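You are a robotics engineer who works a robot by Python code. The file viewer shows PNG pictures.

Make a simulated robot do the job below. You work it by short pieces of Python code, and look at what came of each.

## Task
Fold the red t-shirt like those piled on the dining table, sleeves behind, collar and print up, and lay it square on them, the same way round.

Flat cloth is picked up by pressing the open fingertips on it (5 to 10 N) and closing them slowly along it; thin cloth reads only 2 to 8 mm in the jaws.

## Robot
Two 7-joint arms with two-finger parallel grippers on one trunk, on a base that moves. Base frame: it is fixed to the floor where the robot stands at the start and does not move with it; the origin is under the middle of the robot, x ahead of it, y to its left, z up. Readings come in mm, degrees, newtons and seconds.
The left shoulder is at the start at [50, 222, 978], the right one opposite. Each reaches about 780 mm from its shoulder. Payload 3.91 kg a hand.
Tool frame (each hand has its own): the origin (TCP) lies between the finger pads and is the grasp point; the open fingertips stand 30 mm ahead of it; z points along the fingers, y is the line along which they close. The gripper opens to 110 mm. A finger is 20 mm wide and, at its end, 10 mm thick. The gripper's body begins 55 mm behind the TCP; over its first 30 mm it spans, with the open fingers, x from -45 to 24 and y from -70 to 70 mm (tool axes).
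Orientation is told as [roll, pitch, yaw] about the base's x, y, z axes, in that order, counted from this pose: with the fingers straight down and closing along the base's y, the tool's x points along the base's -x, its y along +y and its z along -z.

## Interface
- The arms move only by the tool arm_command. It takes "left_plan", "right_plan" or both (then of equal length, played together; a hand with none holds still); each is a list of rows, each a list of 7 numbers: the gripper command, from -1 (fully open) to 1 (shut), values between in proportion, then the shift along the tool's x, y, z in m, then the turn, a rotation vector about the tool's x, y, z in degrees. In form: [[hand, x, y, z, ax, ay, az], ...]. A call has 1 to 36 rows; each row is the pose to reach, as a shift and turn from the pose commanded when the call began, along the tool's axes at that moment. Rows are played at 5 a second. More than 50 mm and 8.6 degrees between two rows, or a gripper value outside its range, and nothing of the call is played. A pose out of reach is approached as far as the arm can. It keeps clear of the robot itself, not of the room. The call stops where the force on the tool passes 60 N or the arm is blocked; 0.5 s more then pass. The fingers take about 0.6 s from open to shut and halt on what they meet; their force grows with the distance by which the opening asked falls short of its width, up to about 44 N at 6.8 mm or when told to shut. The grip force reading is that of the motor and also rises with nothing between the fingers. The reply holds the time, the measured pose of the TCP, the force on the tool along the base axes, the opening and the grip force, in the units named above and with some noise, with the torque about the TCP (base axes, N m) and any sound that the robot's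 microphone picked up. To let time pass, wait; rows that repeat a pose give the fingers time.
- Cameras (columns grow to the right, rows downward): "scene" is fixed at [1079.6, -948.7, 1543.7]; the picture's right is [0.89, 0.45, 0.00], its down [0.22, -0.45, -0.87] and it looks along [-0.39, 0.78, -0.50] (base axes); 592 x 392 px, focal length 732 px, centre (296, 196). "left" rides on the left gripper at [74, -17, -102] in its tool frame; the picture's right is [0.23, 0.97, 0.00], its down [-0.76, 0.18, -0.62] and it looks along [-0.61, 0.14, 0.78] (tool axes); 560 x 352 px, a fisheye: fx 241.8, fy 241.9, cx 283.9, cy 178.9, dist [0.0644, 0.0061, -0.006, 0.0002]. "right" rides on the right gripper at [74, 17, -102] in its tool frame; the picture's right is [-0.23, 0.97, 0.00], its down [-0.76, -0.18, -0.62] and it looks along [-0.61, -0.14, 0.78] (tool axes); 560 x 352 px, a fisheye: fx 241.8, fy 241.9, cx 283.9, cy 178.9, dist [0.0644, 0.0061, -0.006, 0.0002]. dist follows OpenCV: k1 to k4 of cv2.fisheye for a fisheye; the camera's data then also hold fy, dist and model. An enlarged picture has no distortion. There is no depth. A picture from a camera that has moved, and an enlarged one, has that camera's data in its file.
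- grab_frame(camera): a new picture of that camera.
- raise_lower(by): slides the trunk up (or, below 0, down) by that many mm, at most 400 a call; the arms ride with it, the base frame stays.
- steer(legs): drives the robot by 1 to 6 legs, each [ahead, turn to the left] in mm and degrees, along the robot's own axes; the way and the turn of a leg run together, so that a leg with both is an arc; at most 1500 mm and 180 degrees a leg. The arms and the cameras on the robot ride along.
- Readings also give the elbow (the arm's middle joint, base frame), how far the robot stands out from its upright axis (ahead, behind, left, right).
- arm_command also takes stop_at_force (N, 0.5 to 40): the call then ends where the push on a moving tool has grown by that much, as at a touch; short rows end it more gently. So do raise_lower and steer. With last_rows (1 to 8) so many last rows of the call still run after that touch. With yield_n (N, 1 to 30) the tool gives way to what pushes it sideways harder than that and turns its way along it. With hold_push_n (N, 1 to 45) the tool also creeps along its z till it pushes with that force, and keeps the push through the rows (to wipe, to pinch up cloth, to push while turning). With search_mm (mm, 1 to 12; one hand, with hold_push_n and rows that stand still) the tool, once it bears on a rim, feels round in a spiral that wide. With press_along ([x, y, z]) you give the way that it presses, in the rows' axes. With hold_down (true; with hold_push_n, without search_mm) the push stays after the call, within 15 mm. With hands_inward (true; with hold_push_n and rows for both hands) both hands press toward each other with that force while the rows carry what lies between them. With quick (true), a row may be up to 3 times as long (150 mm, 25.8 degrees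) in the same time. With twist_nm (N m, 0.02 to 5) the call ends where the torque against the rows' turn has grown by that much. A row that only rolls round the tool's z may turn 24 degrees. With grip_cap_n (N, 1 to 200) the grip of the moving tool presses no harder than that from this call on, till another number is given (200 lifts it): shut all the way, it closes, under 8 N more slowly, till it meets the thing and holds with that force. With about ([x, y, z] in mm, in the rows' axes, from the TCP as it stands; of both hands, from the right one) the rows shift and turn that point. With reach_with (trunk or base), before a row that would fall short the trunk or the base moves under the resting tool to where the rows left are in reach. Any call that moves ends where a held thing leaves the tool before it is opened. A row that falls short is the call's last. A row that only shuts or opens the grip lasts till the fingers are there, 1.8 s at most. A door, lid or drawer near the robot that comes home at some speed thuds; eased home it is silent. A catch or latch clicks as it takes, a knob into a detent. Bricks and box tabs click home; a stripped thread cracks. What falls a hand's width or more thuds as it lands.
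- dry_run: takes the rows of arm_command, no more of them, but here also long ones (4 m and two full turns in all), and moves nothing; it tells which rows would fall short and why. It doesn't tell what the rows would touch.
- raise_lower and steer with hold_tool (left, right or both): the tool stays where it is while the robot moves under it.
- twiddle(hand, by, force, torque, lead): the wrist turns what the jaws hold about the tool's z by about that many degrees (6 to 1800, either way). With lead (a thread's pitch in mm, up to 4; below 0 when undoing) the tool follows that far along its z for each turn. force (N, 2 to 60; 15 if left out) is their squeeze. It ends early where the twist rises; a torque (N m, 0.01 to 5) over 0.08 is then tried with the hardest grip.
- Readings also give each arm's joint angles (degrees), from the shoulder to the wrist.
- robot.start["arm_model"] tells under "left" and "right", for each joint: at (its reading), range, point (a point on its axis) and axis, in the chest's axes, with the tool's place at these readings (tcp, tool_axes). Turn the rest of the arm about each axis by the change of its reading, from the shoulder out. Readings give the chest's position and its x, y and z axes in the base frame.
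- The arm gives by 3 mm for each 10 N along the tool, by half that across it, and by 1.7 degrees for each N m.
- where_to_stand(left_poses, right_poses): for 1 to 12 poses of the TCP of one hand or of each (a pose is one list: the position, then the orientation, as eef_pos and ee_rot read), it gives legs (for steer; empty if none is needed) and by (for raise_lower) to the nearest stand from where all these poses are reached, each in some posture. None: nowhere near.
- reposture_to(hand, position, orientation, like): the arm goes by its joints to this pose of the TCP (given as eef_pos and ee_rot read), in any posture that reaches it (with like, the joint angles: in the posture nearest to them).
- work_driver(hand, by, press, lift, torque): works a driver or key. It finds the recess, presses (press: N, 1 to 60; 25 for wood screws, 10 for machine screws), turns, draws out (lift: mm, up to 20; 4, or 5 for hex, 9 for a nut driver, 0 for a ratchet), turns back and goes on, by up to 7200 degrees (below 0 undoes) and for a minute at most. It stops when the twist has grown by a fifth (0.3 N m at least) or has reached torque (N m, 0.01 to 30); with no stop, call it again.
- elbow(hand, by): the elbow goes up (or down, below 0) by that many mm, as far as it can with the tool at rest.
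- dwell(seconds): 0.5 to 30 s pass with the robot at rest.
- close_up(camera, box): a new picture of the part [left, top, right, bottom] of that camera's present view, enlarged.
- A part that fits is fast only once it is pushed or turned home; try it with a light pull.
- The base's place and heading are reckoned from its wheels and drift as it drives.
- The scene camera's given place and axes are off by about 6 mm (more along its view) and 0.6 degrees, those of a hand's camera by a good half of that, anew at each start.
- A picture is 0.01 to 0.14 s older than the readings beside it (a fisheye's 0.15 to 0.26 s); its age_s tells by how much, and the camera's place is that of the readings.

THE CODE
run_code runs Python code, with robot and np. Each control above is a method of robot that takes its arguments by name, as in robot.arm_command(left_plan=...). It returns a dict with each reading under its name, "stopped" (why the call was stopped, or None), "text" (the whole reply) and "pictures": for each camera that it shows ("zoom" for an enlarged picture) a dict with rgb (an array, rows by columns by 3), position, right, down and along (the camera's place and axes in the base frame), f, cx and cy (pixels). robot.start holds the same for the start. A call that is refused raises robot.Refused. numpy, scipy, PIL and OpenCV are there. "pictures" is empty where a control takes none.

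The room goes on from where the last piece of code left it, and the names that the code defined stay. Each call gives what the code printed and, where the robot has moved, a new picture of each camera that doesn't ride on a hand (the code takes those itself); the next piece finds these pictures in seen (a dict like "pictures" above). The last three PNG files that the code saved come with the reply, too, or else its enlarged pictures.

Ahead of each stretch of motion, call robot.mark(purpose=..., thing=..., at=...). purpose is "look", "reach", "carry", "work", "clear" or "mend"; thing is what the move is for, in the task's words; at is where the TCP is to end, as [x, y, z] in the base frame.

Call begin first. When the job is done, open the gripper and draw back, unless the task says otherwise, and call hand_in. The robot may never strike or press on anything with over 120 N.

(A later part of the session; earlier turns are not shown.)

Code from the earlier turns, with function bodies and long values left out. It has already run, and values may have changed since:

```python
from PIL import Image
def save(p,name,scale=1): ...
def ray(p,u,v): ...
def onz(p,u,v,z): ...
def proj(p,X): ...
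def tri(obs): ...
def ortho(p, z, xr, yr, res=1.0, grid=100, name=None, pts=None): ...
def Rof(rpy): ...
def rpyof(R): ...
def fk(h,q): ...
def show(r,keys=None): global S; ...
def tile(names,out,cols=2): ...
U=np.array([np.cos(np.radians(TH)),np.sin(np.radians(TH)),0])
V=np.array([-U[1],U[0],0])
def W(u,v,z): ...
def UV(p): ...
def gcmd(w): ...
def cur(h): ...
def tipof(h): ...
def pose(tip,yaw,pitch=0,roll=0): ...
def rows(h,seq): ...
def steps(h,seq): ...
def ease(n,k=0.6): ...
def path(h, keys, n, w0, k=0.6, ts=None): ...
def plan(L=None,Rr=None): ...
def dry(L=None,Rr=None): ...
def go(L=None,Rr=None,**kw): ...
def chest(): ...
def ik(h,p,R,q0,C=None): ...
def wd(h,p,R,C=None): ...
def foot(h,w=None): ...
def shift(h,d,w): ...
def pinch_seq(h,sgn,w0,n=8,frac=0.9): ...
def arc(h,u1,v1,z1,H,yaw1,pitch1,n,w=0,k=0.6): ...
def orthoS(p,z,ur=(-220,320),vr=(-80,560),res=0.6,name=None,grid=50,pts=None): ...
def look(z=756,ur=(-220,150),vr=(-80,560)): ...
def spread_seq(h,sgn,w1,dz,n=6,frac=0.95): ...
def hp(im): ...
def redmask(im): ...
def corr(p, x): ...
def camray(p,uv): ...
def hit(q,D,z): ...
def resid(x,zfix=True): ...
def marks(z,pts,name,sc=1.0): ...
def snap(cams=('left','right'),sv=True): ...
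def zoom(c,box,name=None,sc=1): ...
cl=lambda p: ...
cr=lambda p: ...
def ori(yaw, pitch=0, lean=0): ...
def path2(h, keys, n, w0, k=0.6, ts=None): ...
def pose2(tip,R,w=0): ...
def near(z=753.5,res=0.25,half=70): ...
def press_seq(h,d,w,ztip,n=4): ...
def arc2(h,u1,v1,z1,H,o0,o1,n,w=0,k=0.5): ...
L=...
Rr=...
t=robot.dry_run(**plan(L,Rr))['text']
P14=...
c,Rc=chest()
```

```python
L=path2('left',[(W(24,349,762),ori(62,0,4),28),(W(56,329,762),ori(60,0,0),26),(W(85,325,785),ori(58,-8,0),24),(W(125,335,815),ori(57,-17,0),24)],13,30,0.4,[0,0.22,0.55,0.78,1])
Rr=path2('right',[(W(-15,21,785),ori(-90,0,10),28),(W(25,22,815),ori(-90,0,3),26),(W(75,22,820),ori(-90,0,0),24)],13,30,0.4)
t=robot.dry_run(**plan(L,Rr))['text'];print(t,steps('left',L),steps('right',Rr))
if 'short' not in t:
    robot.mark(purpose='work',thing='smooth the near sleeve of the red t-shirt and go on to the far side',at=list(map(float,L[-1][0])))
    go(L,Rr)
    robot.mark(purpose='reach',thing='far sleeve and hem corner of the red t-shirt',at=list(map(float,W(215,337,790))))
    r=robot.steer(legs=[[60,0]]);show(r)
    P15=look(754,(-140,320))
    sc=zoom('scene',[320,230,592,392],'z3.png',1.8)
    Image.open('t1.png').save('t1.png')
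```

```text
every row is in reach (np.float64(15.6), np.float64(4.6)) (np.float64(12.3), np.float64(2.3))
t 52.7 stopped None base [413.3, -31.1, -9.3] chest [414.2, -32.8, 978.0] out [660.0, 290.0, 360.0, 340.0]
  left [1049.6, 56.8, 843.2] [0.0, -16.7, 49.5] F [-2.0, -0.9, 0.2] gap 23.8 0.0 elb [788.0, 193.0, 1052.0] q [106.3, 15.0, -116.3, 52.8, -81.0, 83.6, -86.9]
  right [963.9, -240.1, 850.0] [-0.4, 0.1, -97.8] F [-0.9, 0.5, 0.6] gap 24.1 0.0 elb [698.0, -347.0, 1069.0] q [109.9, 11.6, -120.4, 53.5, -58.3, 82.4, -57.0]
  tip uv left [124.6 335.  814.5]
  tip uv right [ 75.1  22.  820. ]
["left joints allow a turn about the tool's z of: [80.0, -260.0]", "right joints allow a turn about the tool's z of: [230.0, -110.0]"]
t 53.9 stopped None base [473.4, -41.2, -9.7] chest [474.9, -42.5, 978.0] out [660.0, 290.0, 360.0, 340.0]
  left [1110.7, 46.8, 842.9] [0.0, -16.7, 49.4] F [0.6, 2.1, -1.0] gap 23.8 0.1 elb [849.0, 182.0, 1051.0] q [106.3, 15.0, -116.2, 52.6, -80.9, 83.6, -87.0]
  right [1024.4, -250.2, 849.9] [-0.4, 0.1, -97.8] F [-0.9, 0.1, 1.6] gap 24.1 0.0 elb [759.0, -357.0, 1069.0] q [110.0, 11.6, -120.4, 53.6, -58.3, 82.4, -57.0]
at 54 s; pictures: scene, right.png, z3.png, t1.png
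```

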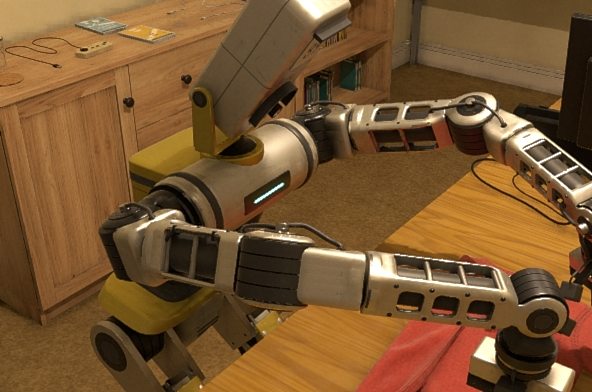

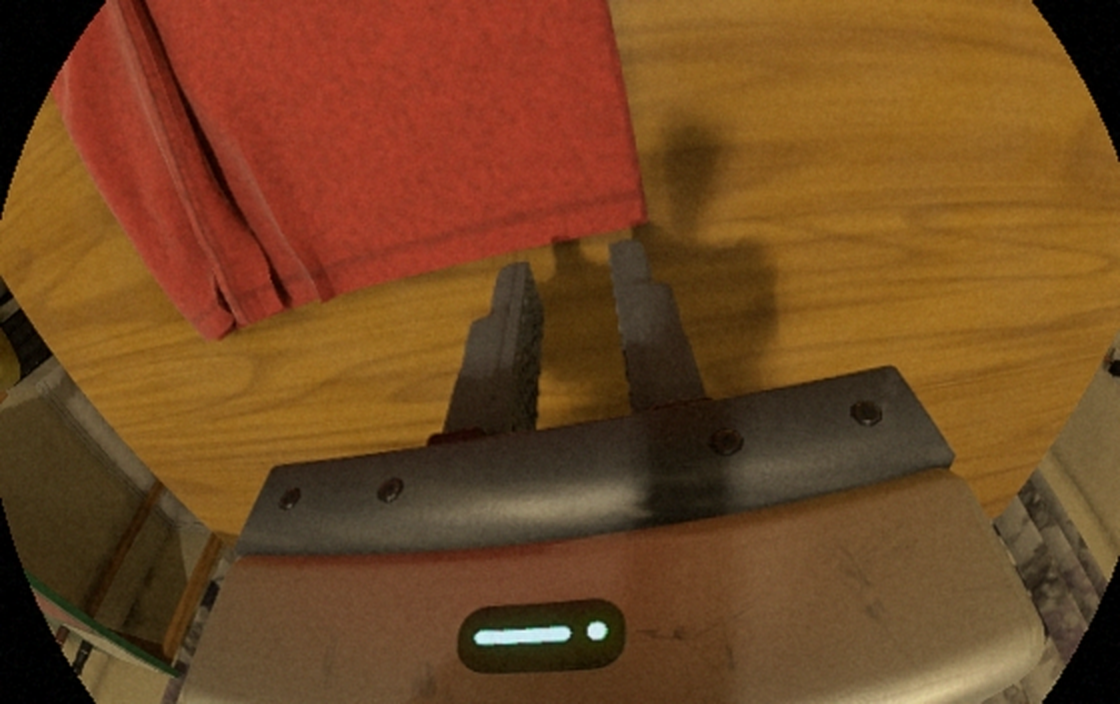

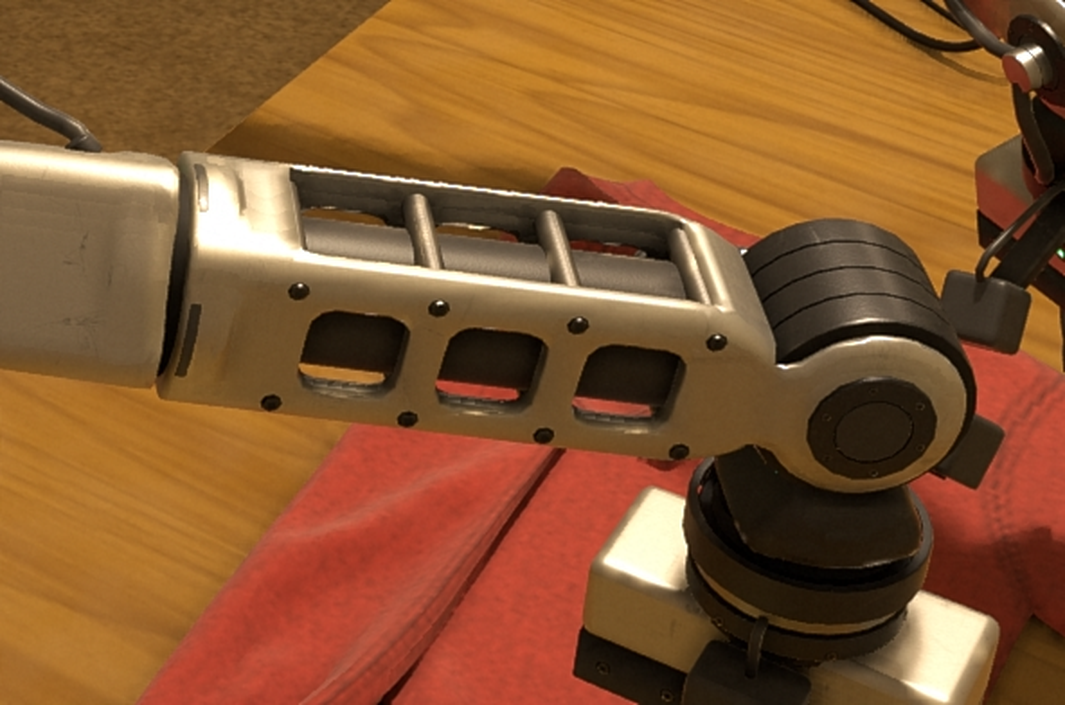

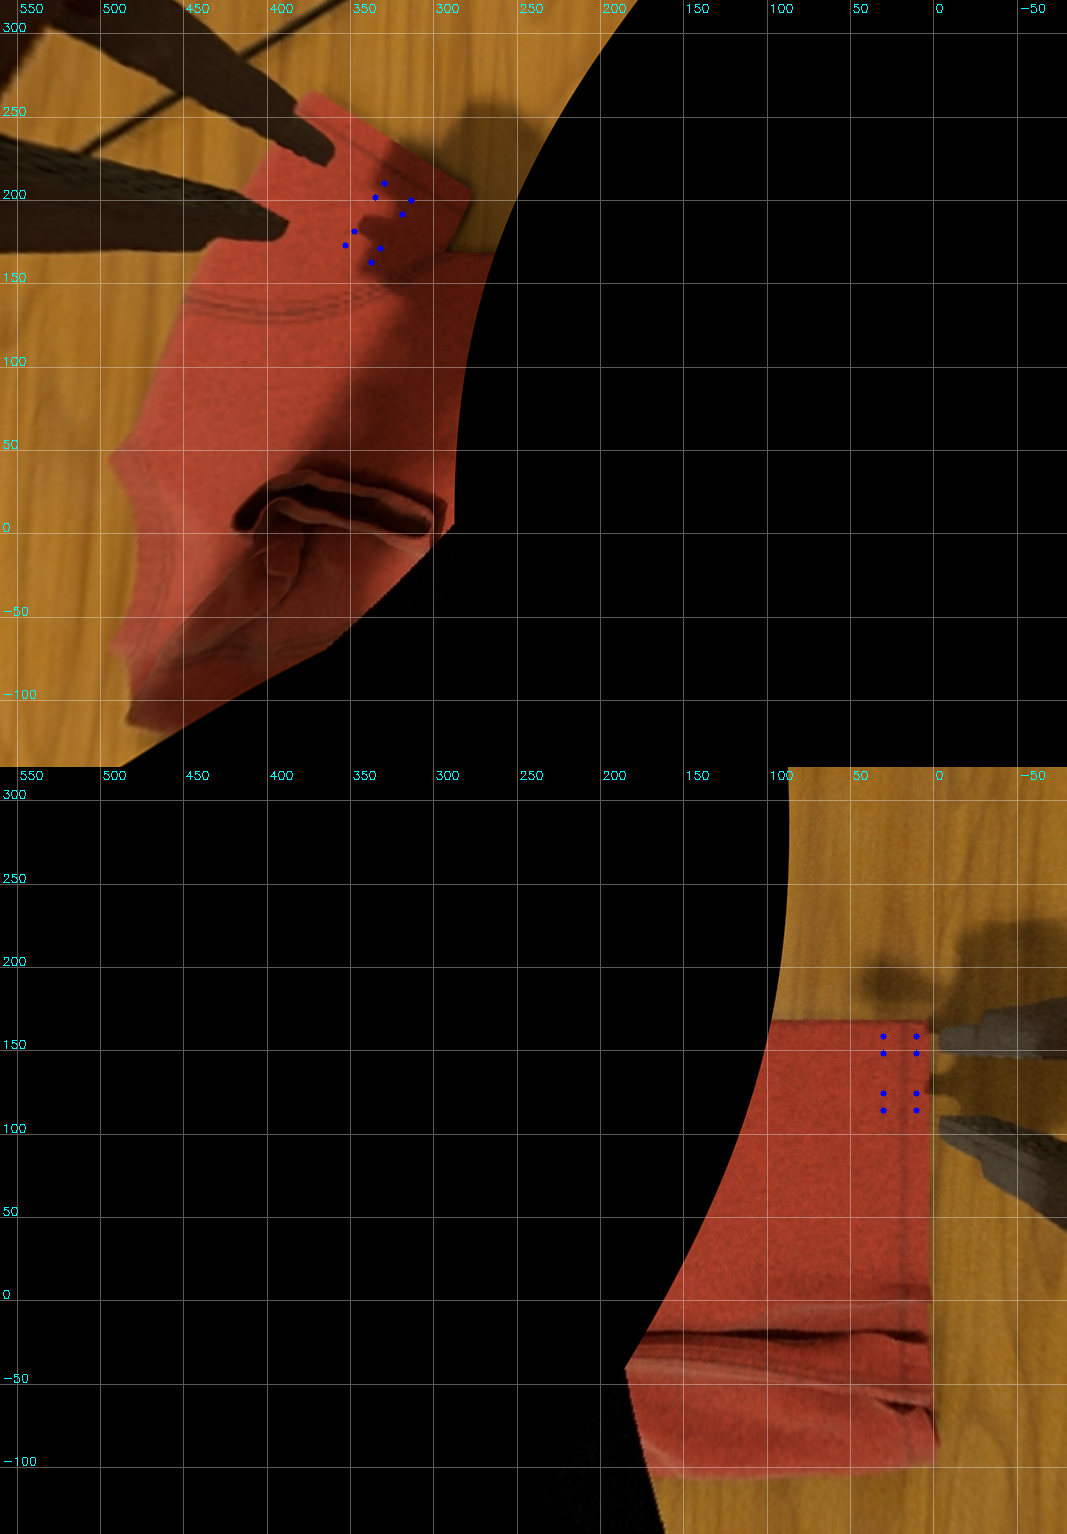

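```python
gl=np.array([221.,338.]);gr=np.array([148.5,18.])
L=path2('left',[(W(gl[0]-4,gl[1],785),ori(57,-18),24),(W(*gl,759),ori(57.3,-18),24)],6,24)
Rr=path2('right',[(W(gr[0]-1,gr[1],785),ori(-90),24),(W(*gr,758),ori(-90),24)],6,24)
Lx=L+[pose2(W(*gl,753),ori(57.3,-18)),pose2(W(90,345,840),ori(88,-6,-20)),pose2(W(-25,345,775),ori(118,0,-40))]
Rx=Rr+[pose2(W(*gr,753),ori(-90)),pose2(W(85,18,790),ori(-90,0,-22)),pose2(W(20,18,765),ori(-90,0,-42))]
t=robot.dry_run(**plan(Lx,Rx))['text'];print(t,[int(wd('left',p,R)) for p,R,w in Lx],[int(wd('right',p,R)) for p,R,w in Rx])
if 'short' not in t:
    go(L,Rr);P16=near()
```

```text
every row is in reach [546, 555, 563, 567, 569, 570, 570, 401, 216] [544, 546, 548, 549, 549, 549, 549, 406, 285]
t 55.5 stopped None base [473.6, -41.2, -9.7] chest [474.9, -42.5, 978.0] out [700.0, 290.0, 310.0, 330.0]
  left [1144.9, 46.0, 787.3] [-0.1, -18.1, 49.5] F [0.7, 0.9, 0.8] gap 23.8 0.0 elb [856.0, 140.0, 1003.0] q [96.5, 7.1, -116.9, 34.0, -82.7, 79.2, -94.8]
  right [1035.7, -253.7, 788.2] [0.0, 0.0, -97.8] F [-0.6, -0.3, 4.5] gap 24.1 0.0 elb [770.0, -352.0, 1034.0] q [102.8, 10.2, -121.5, 50.2, -61.0, 77.0, -58.3]
  tip uv left [220.9 337.8 758.8]
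  tip uv right [148.3  18.2 758.2]
["left joints allow a turn about the tool's z of: [70.0, -270.0]", "right joints allow a turn about the tool's z of: [230.0, -110.0]"]
at 55 s; pictures: scene, left.png, right.png, t1.png
```

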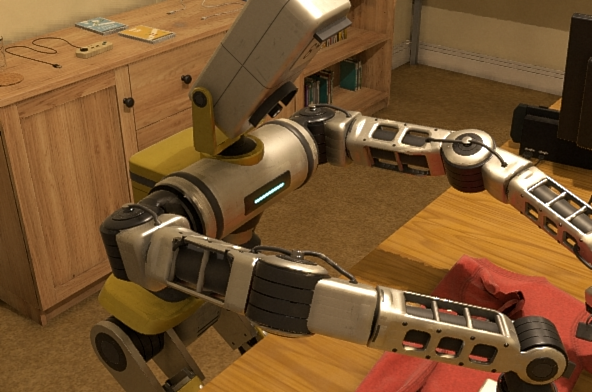

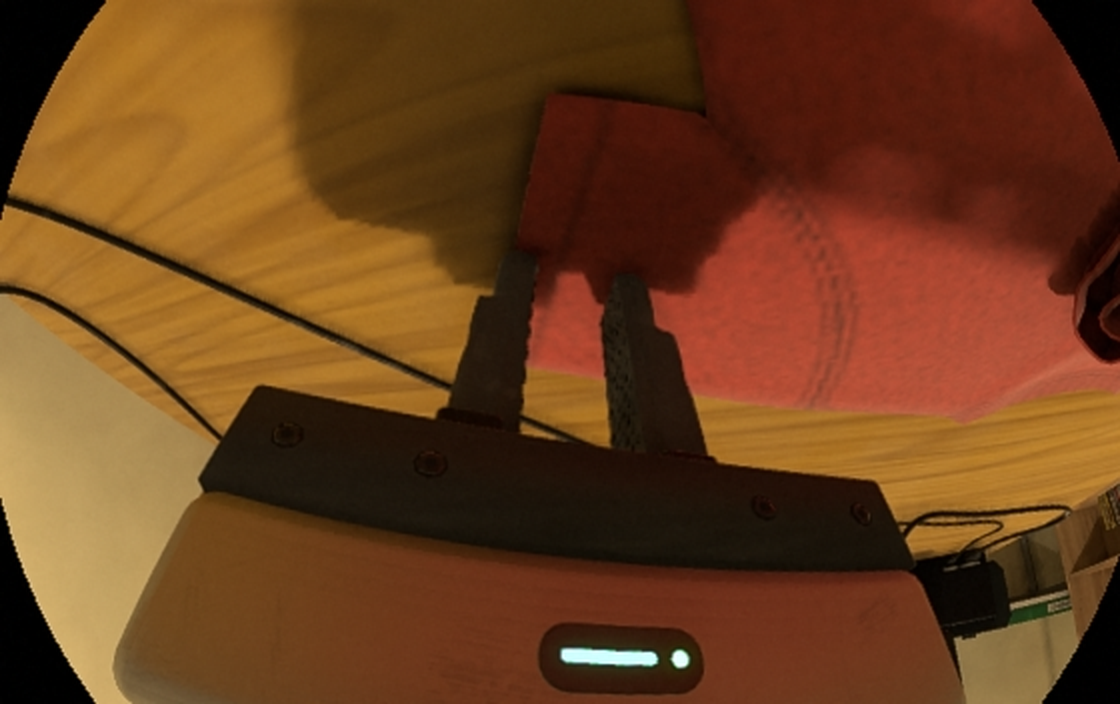

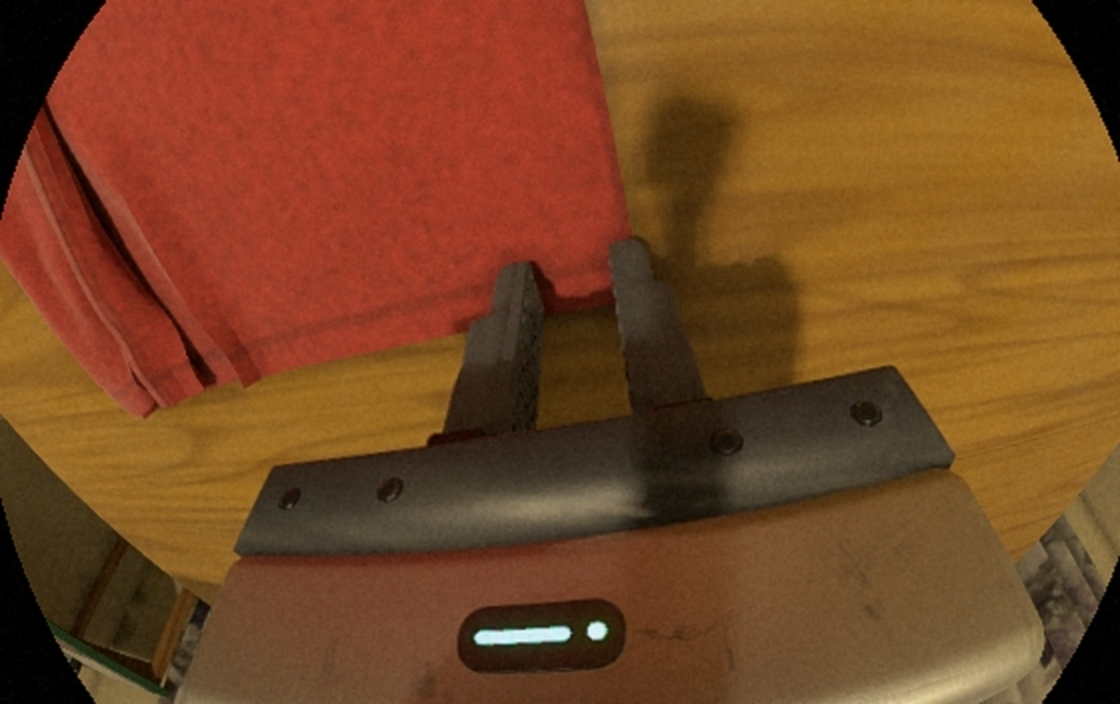

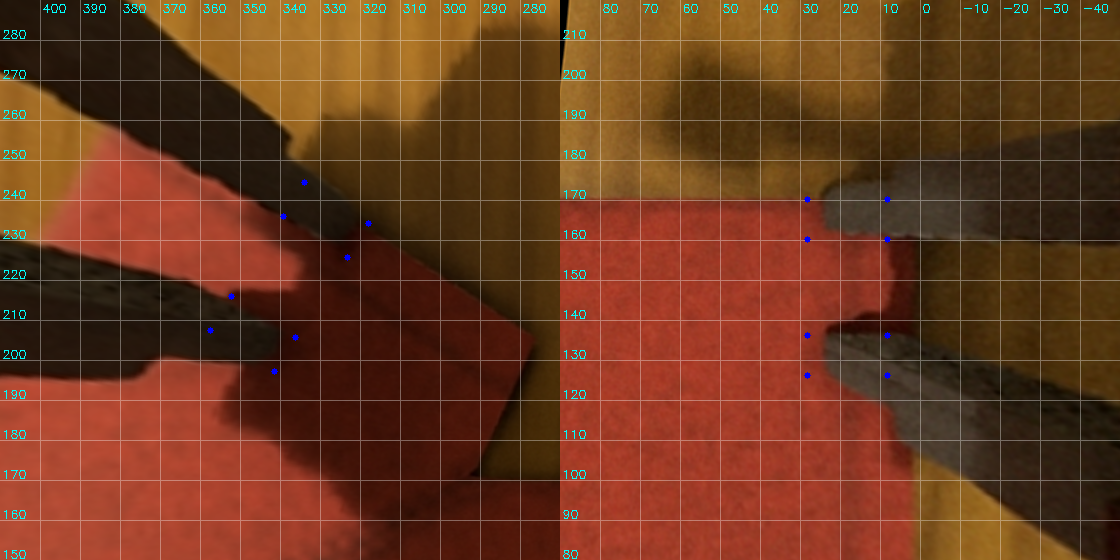

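```python
robot.mark(purpose='work',thing='pinch the far edge of the red t-shirt',at=list(map(float,W(*gl,783))))
r=go(press_seq('left',0*U,24,753),press_seq('right',1*U-1*V,24,751),hold_push_n=9)
r=go(pinch_seq('left',1,24,4),pinch_seq('right',-1,24,4),hold_push_n=9)
P17=snap()
zoom('left',[230,90,340,180],'a.png');zoom('right',[230,90,340,180],'b.png');tile(['a.png','b.png'],'t1.png')
```

```text
t 56.4 stopped None base [473.6, -41.2, -9.7] chest [473.8, -42.5, 978.2] out [700.0, 290.0, 310.0, 330.0]
  left [1145.9, 46.8, 783.8] [-0.3, -18.2, 49.6] F [-2.1, 0.6, 9.2] gap 23.8 0.3 elb [856.0, 138.0, 999.0] q [95.8, 6.7, -116.9, 32.9, -82.9, 78.8, -95.2]
  right [1036.2, -255.1, 782.7] [0.0, 0.0, -97.9] F [-3.2, -1.1, 9.0] gap 24.1 0.2 elb [771.0, -351.0, 1029.0] q [101.9, 10.0, -121.5, 49.4, -61.2, 76.7, -58.8]
  tip uv left [221.9 338.7 755.3]
  tip uv right [149.   16.9 752.7]
["left joints allow a turn about the tool's z of: [70.0, -270.0]", "right joints allow a turn about the tool's z of: [230.0, -110.0]"]
t 57.8 stopped None base [473.6, -41.2, -9.7] chest [474.1, -42.5, 978.0] out [690.0, 290.0, 330.0, 340.0]
  left [1139.8, 51.8, 783.7] [-0.4, -18.2, 49.6] F [1.6, -0.5, 8.3] gap 2.6 43.9 elb [857.0, 154.0, 1006.0] q [97.2, 9.8, -117.2, 39.1, -83.4, 78.2, -92.3]
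  right [1027.5, -253.7, 782.8] [0.6, 0.0, -98.0] F [5.1, 0.2, 8.4] gap 2.6 43.8 elb [767.0, -362.0, 1036.0] q [103.5, 12.1, -121.8, 55.0, -62.1, 74.8, -55.8]
  tip uv left [215.2 342.8 755.2]
  tip uv right [140.5  17.1 752.8]
["left joints allow a turn about the tool's z of: [80.0, -260.0]", "right joints allow a turn about the tool's z of: [230.0, -120.0]"]
at 58 s; pictures: scene, a.png, b.png, t1.png
```

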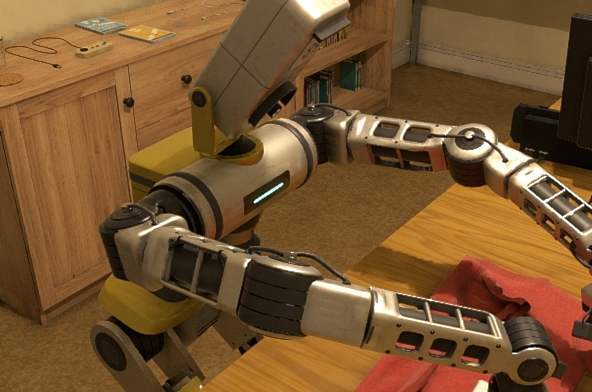

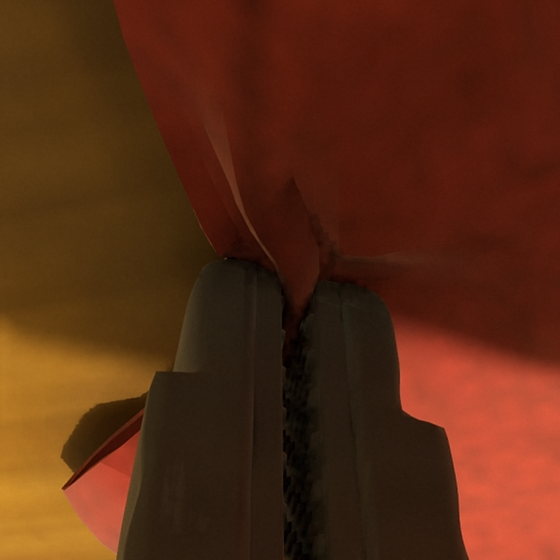

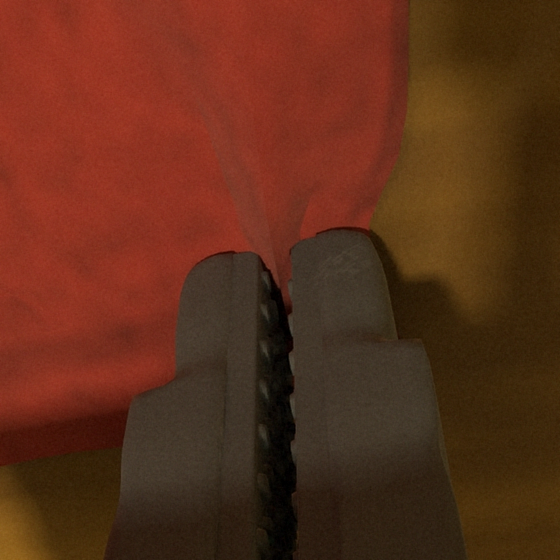

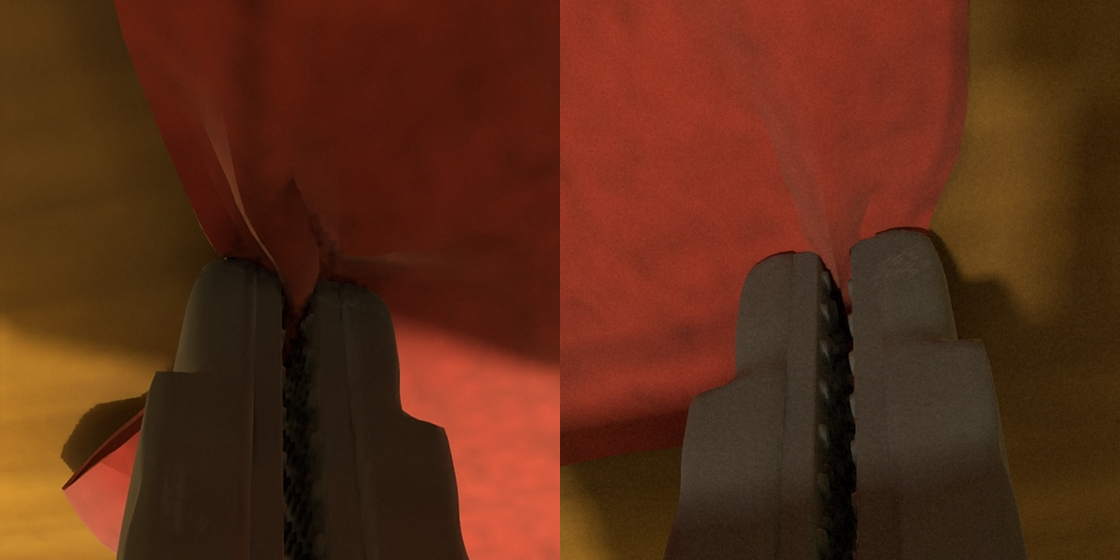

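```python
L=arc2('left',-18,345,792,78,(57.3,-18,0),(112,0,-30),15)
Rr=arc2('right',36,18,769,30,(-90,0,0),(-90,0,-42),15)
Lx=L+[pose2(W(-50,345,775),ori(115,0,-26))];Rx=Rr+[pose2(W(12,18,765),ori(-90,0,-42))]
t=robot.dry_run(**plan(Lx,Rx))['text'];print(t,steps('left',L),steps('right',Rr),[int(wd('left',p,R)) for p,R,w in Lx])
if 'short' not in t:
    robot.mark(purpose='work',thing='fold far side of the red t-shirt',at=list(map(float,L[-1][0])))
    go(L,Rr);P18=look(757,(-140,200))
    tile(['left.png','right.png'],'t2.png',1)
    sc=zoom('scene',[360,230,592,392],'z3.png',1.8)
    Image.open('t1.png').save('t1.png')
```

```text
every row is in reach (np.float64(32.8), np.float64(7.0)) (np.float64(16.3), np.float64(4.6)) [563, 558, 550, 535, 513, 485, 450, 411, 372, 335, 304, 281, 265, 256, 252, 234]
t 61.6 stopped None base [473.6, -41.2, -9.7] chest [475.0, -42.5, 977.6] out [480.0, 290.0, 530.0, 440.0]
  left [899.8, 95.8, 813.8] [-27.5, 10.8, 101.4] F [0.7, -2.1, 0.7] gap 2.6 43.3 elb [753.0, 383.0, 1054.0] q [119.7, 57.6, -122.2, 136.4, -114.2, 68.9, 16.7]
  right [904.5, -236.5, 788.5] [41.3, 0.0, -97.7] F [0.4, -1.3, 1.4] gap 2.6 43.9 elb [700.0, -458.0, 1073.0] q [114.6, 33.7, -127.0, 126.5, -132.8, 64.0, 16.5]
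  tip uv left [-19.1 345.9 787.7]
  tip uv right [ 35.8  17.5 766. ]
["left joints allow a turn about the tool's z of: [190.0, -160.0]", "right joints allow a turn about the tool's z of: [210.0, -200.0]"]
at 62 s; pictures: scene, t2.png, z3.png, t1.png
```

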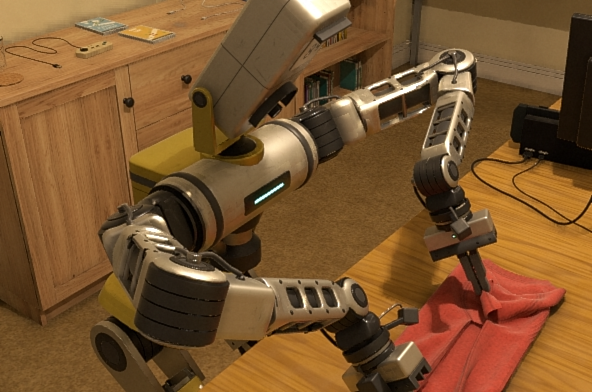

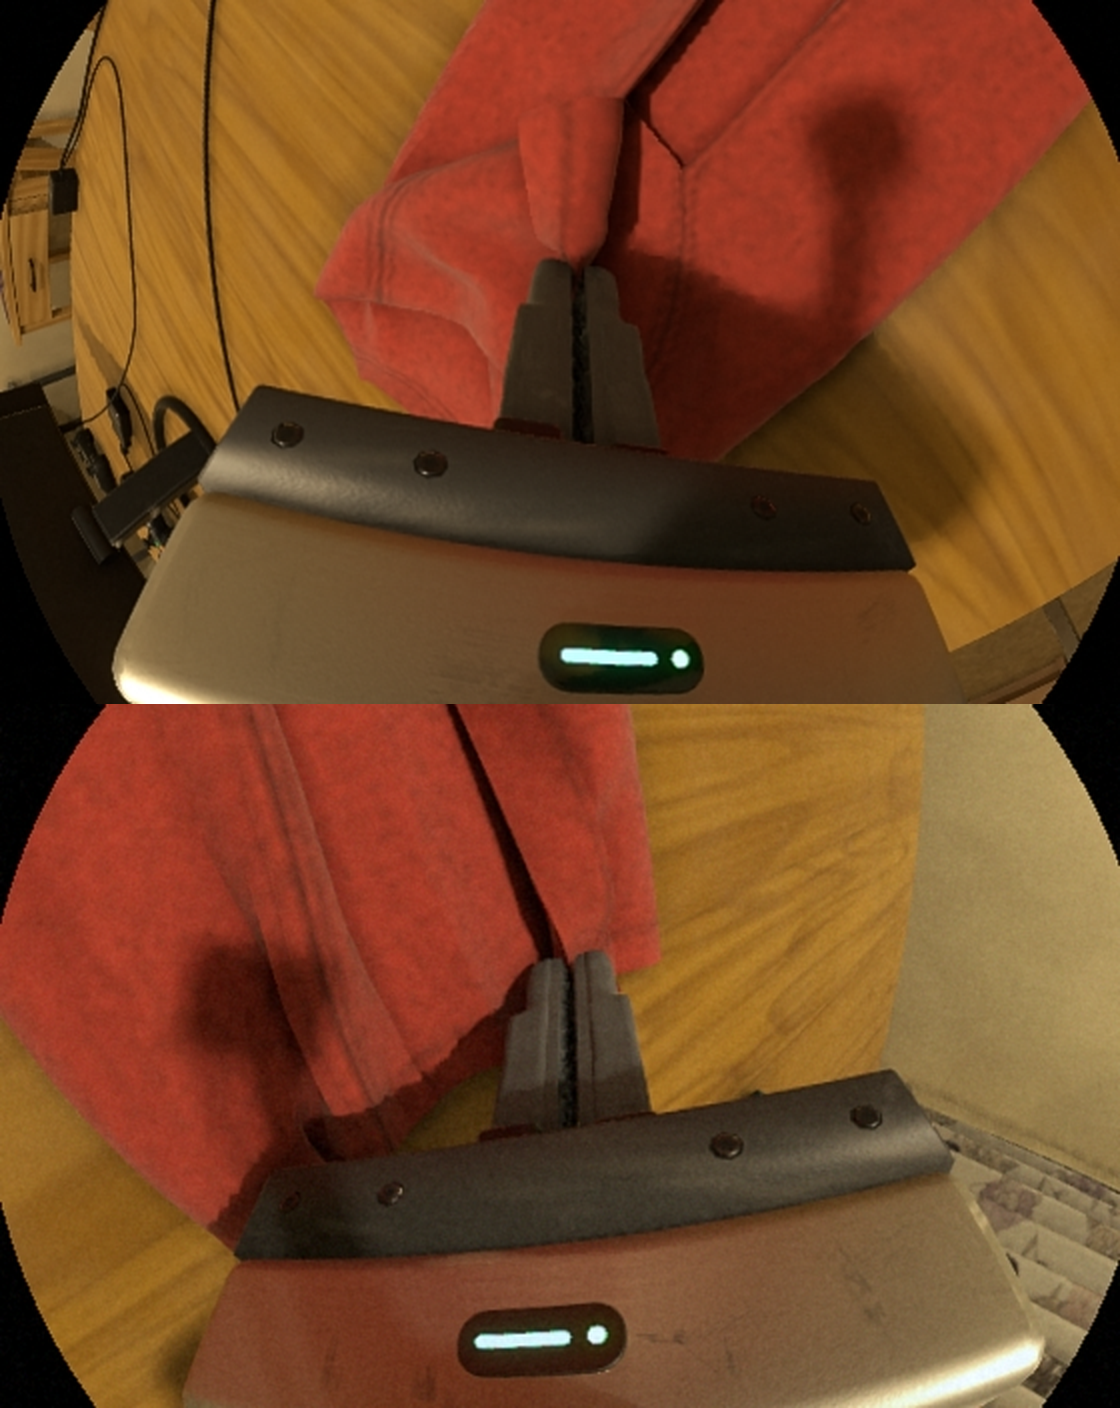

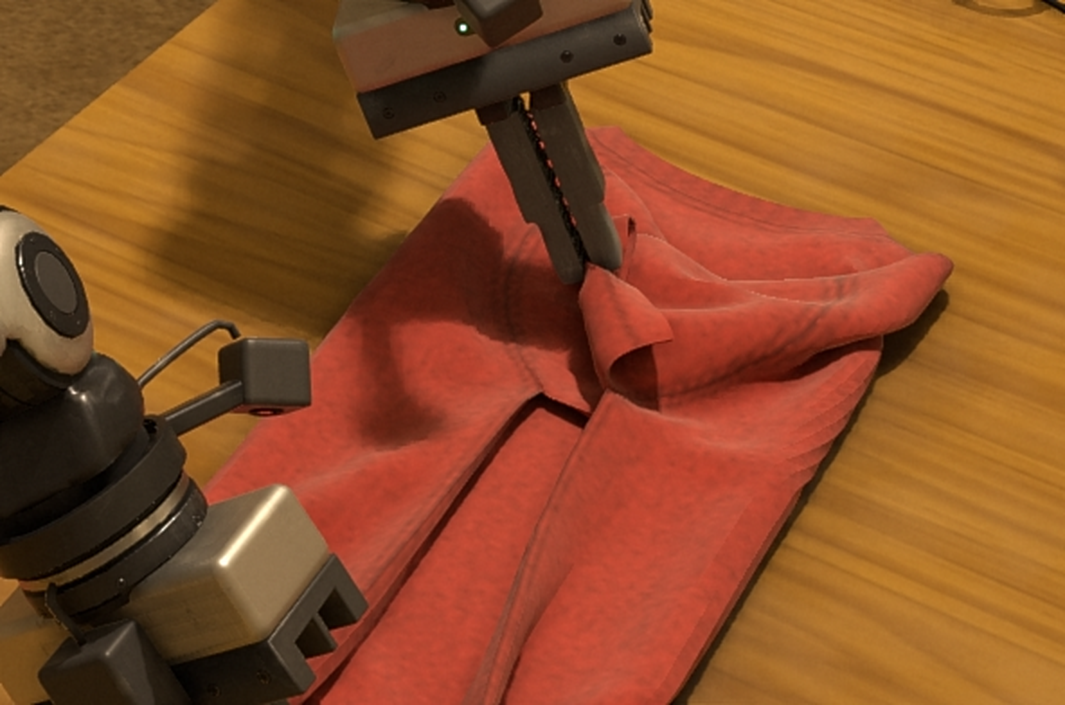

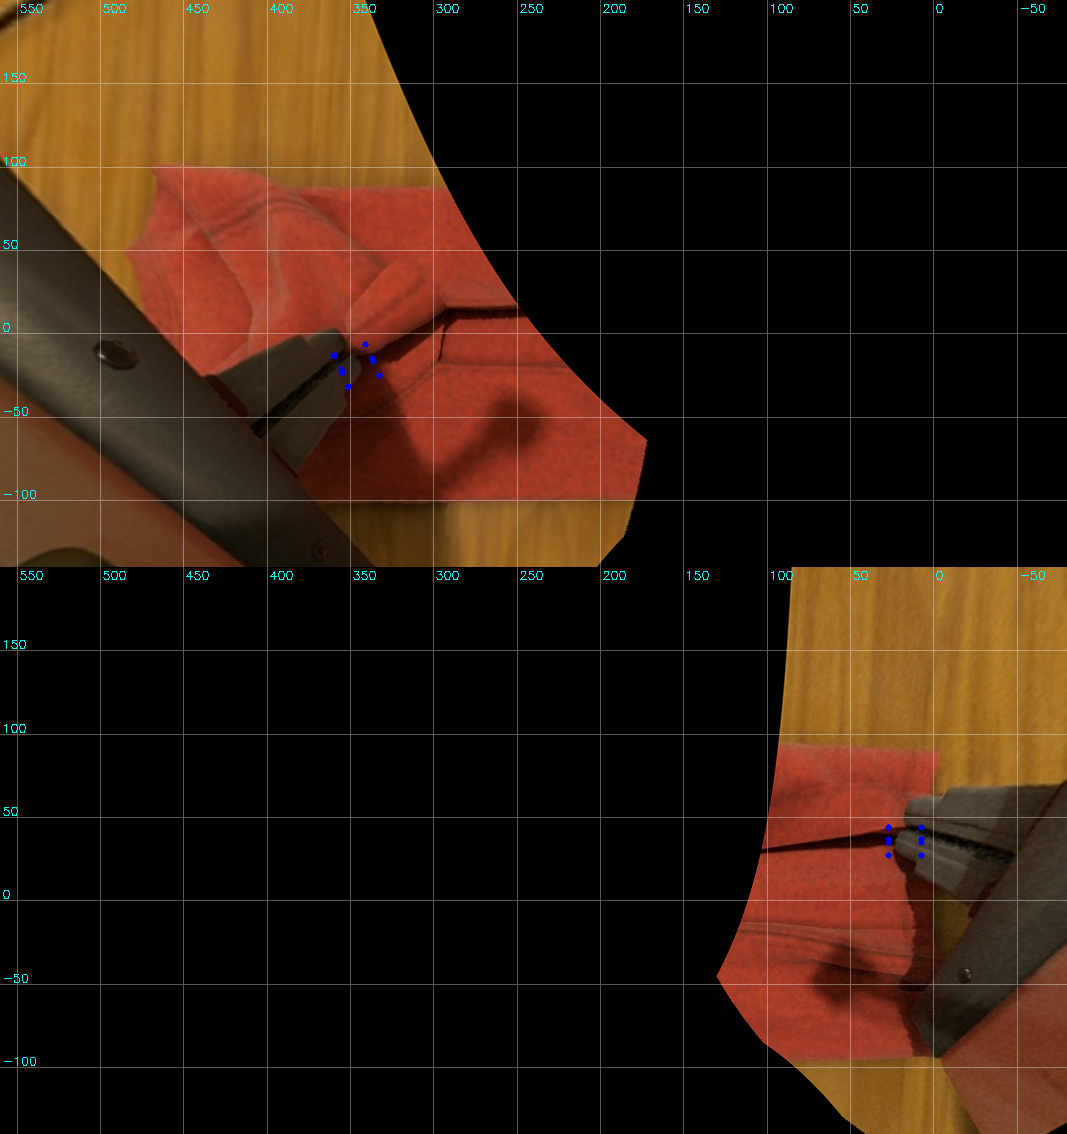

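```python
L=[pose2(W(*a),ori(*o),w) for a,o,w in [((-24,344,784),(113,0,-30),0),((-29,342,778),(115,0,-29),0),((-32,341,775),(116,0,-25),0),((-36,339,774),(117,0,-18),12),((-42,336,773),(118,0,-11),22),
   ((-49,333,771),(118,0,-4),22),((-58,328,769),(118,0,2),22),((-69,322,768),(118,0,4),22),((-80,316,769),(118,0,4),22),((-88,314,778),(117,0,2),22),((-90,318,795),(114,0,0),22),((-88,326,812),(110,0,0),22)]]
Rr=[pose2(W(*a),ori(*o),w) for a,o,w in [((34,18,766),(-90,0,-42),0),((31,18,764),(-90,0,-41),0),((29,18,763),(-90,0,-36),0),((27,18,763),(-90,0,-29),8),((24,18,763),(-90,0,-21),14),
   ((20,18,762),(-90,0,-13),14),((15,18,760),(-90,0,-5),14),((9,18,759),(-90,0,0),14),((3,18,761),(-90,0,2),14),((-2,20,773),(-90,0,2),14),((-8,26,792),(-90,0,0),18),((-14,36,812),(-90,0,0),22)]]
t=robot.dry_run(**plan(L,Rr))['text'];print(t,steps('left',L),steps('right',Rr))
if 'short' not in t:
    robot.mark(purpose='work',thing='lay down and smooth the far side of the red t-shirt',at=list(map(float,L[-1][0])))
    go(L,Rr);P19=look(757,(-140,140))
    tile(['left.png','right.png'],'t2.png',1)
    sc=zoom('scene',[360,230,592,392],'z3.png',1.8)
    Image.open('t1.png').save('t1.png')
```

```text
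every row is in reach (np.float64(18.9), np.float64(7.1)) (np.float64(23.2), np.float64(8.0))
t 64.6 stopped None base [473.6, -41.2, -9.7] chest [475.1, -42.6, 978.4] out [480.0, 290.0, 510.0, 420.0]
  left [843.2, 83.5, 841.9] [-0.5, 0.0, 102.5] F [-1.0, -1.7, -1.3] gap 21.4 0.1 elb [767.0, 358.0, 1079.0] q [122.3, 51.1, -114.9, 126.6, -73.7, 79.5, 1.4]
  right [877.0, -214.2, 842.2] [0.1, -0.1, -97.6] F [1.4, 0.7, -0.5] gap 21.8 0.0 elb [705.0, -436.0, 1100.0] q [118.6, 29.2, -115.6, 103.1, -67.6, 75.0, -26.3]
  tip uv left [-87.9 326.2 811.9]
  tip uv right [-14.2  35.7 812.2]
["left joints allow a turn about the tool's z of: [170.0, -180.0]", "right joints allow a turn about the tool's z of: [210.0, -150.0]"]
at 65 s; pictures: scene, t2.png, z3.png, t1.png
```

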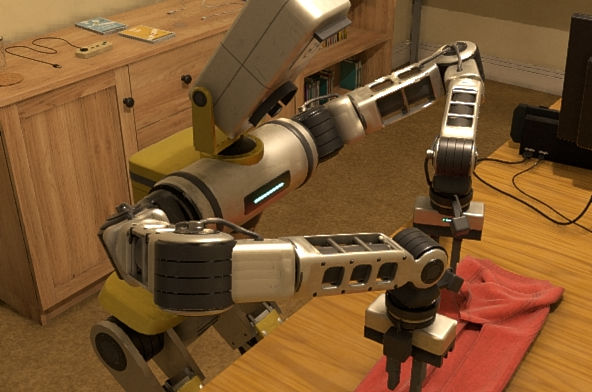

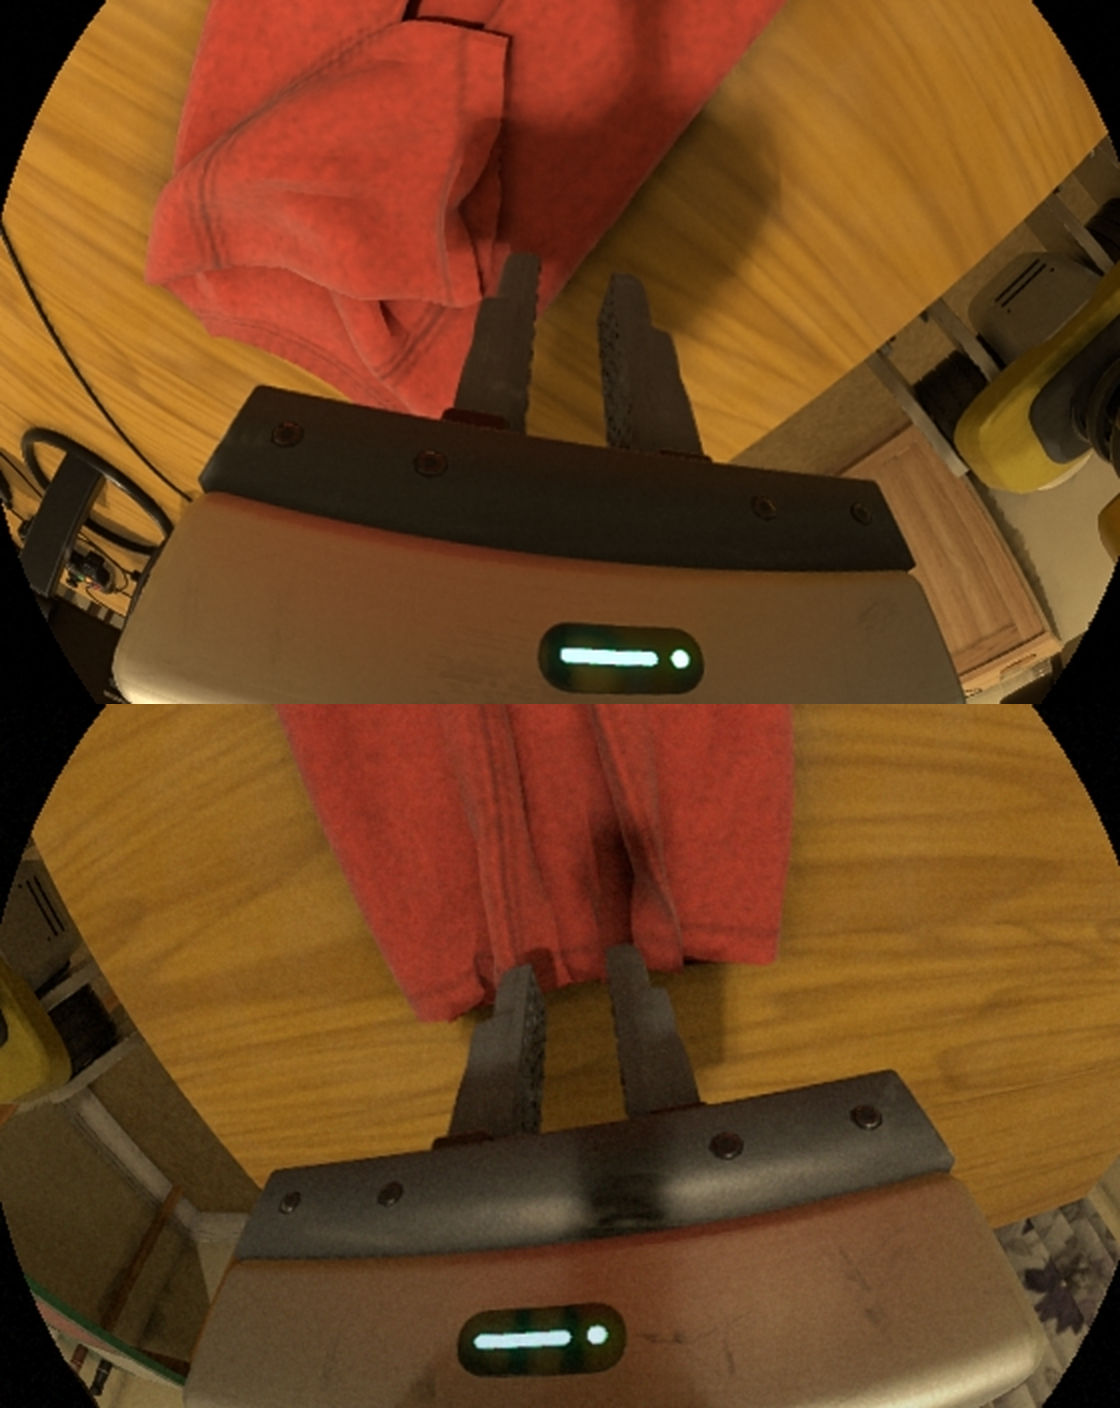

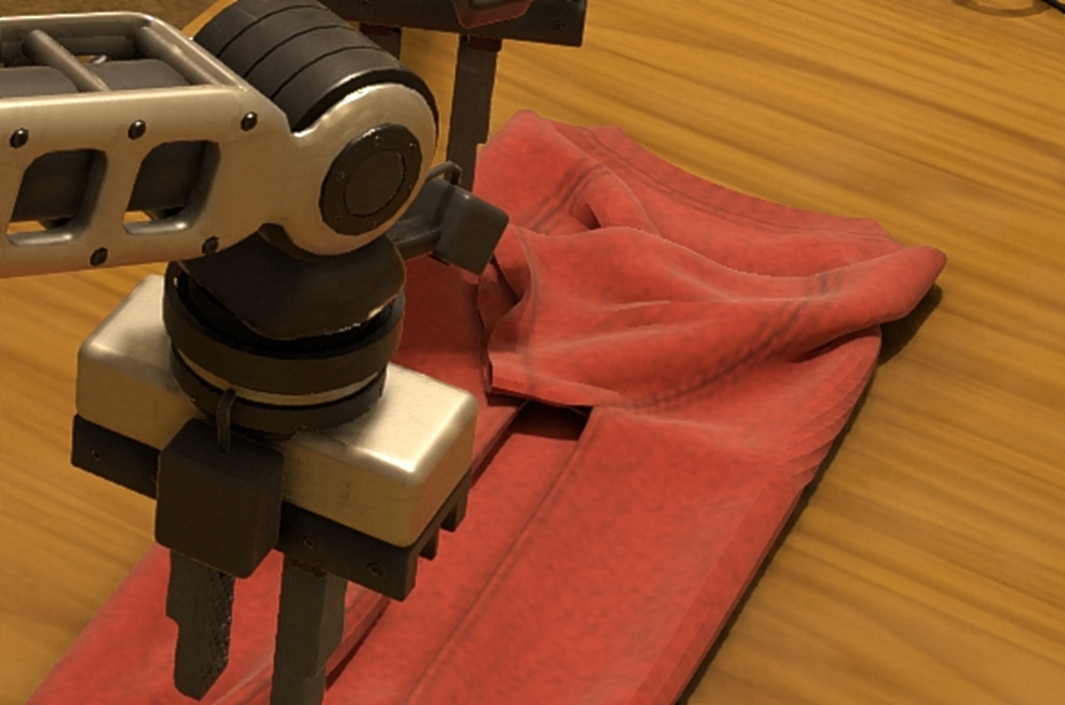

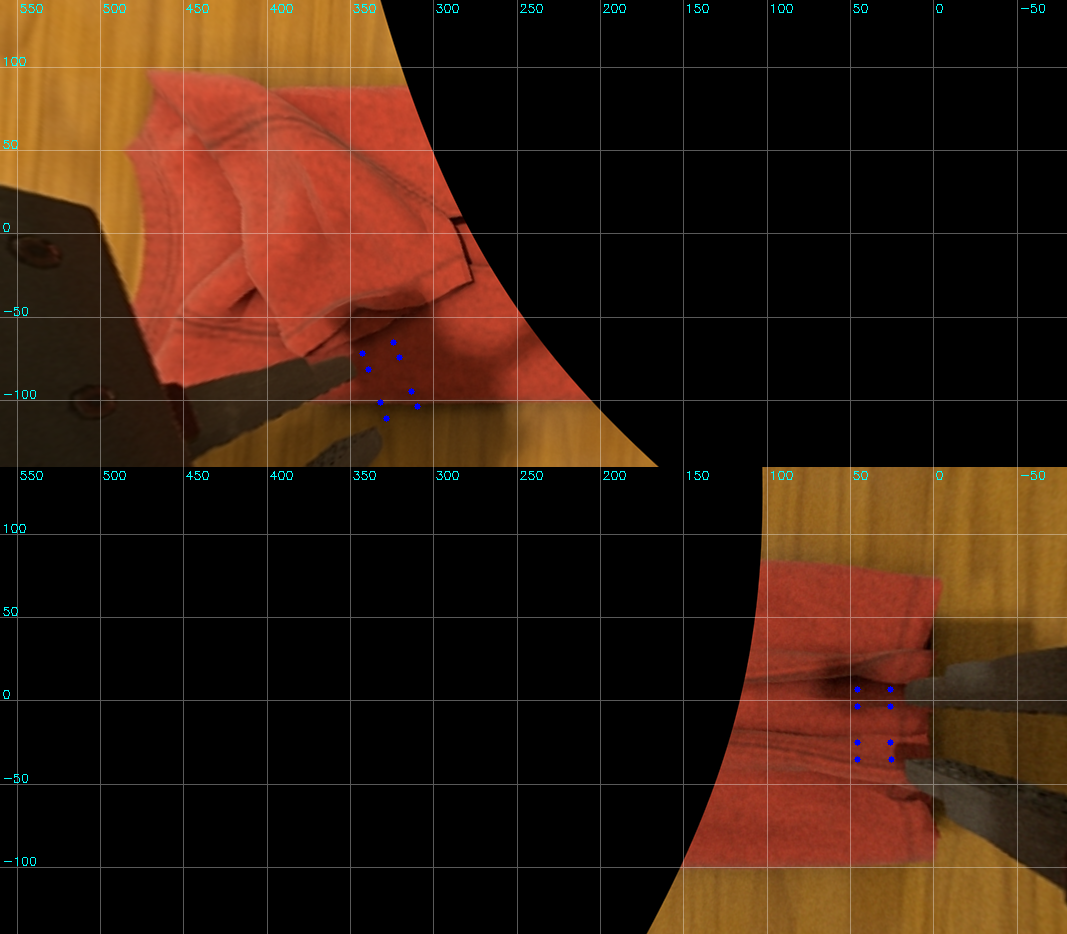

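```python
zs=zoom('scene',[60,230,300,392],'z1.png',1.8)
zl=zoom('left',[420,90,560,270],'z2.png',1.6)
zc=zoom('scene',[440,240,580,340],'z3.png',1.8)
```

```text
at 65 s; pictures: z1.png, z2.png, z3.png
```

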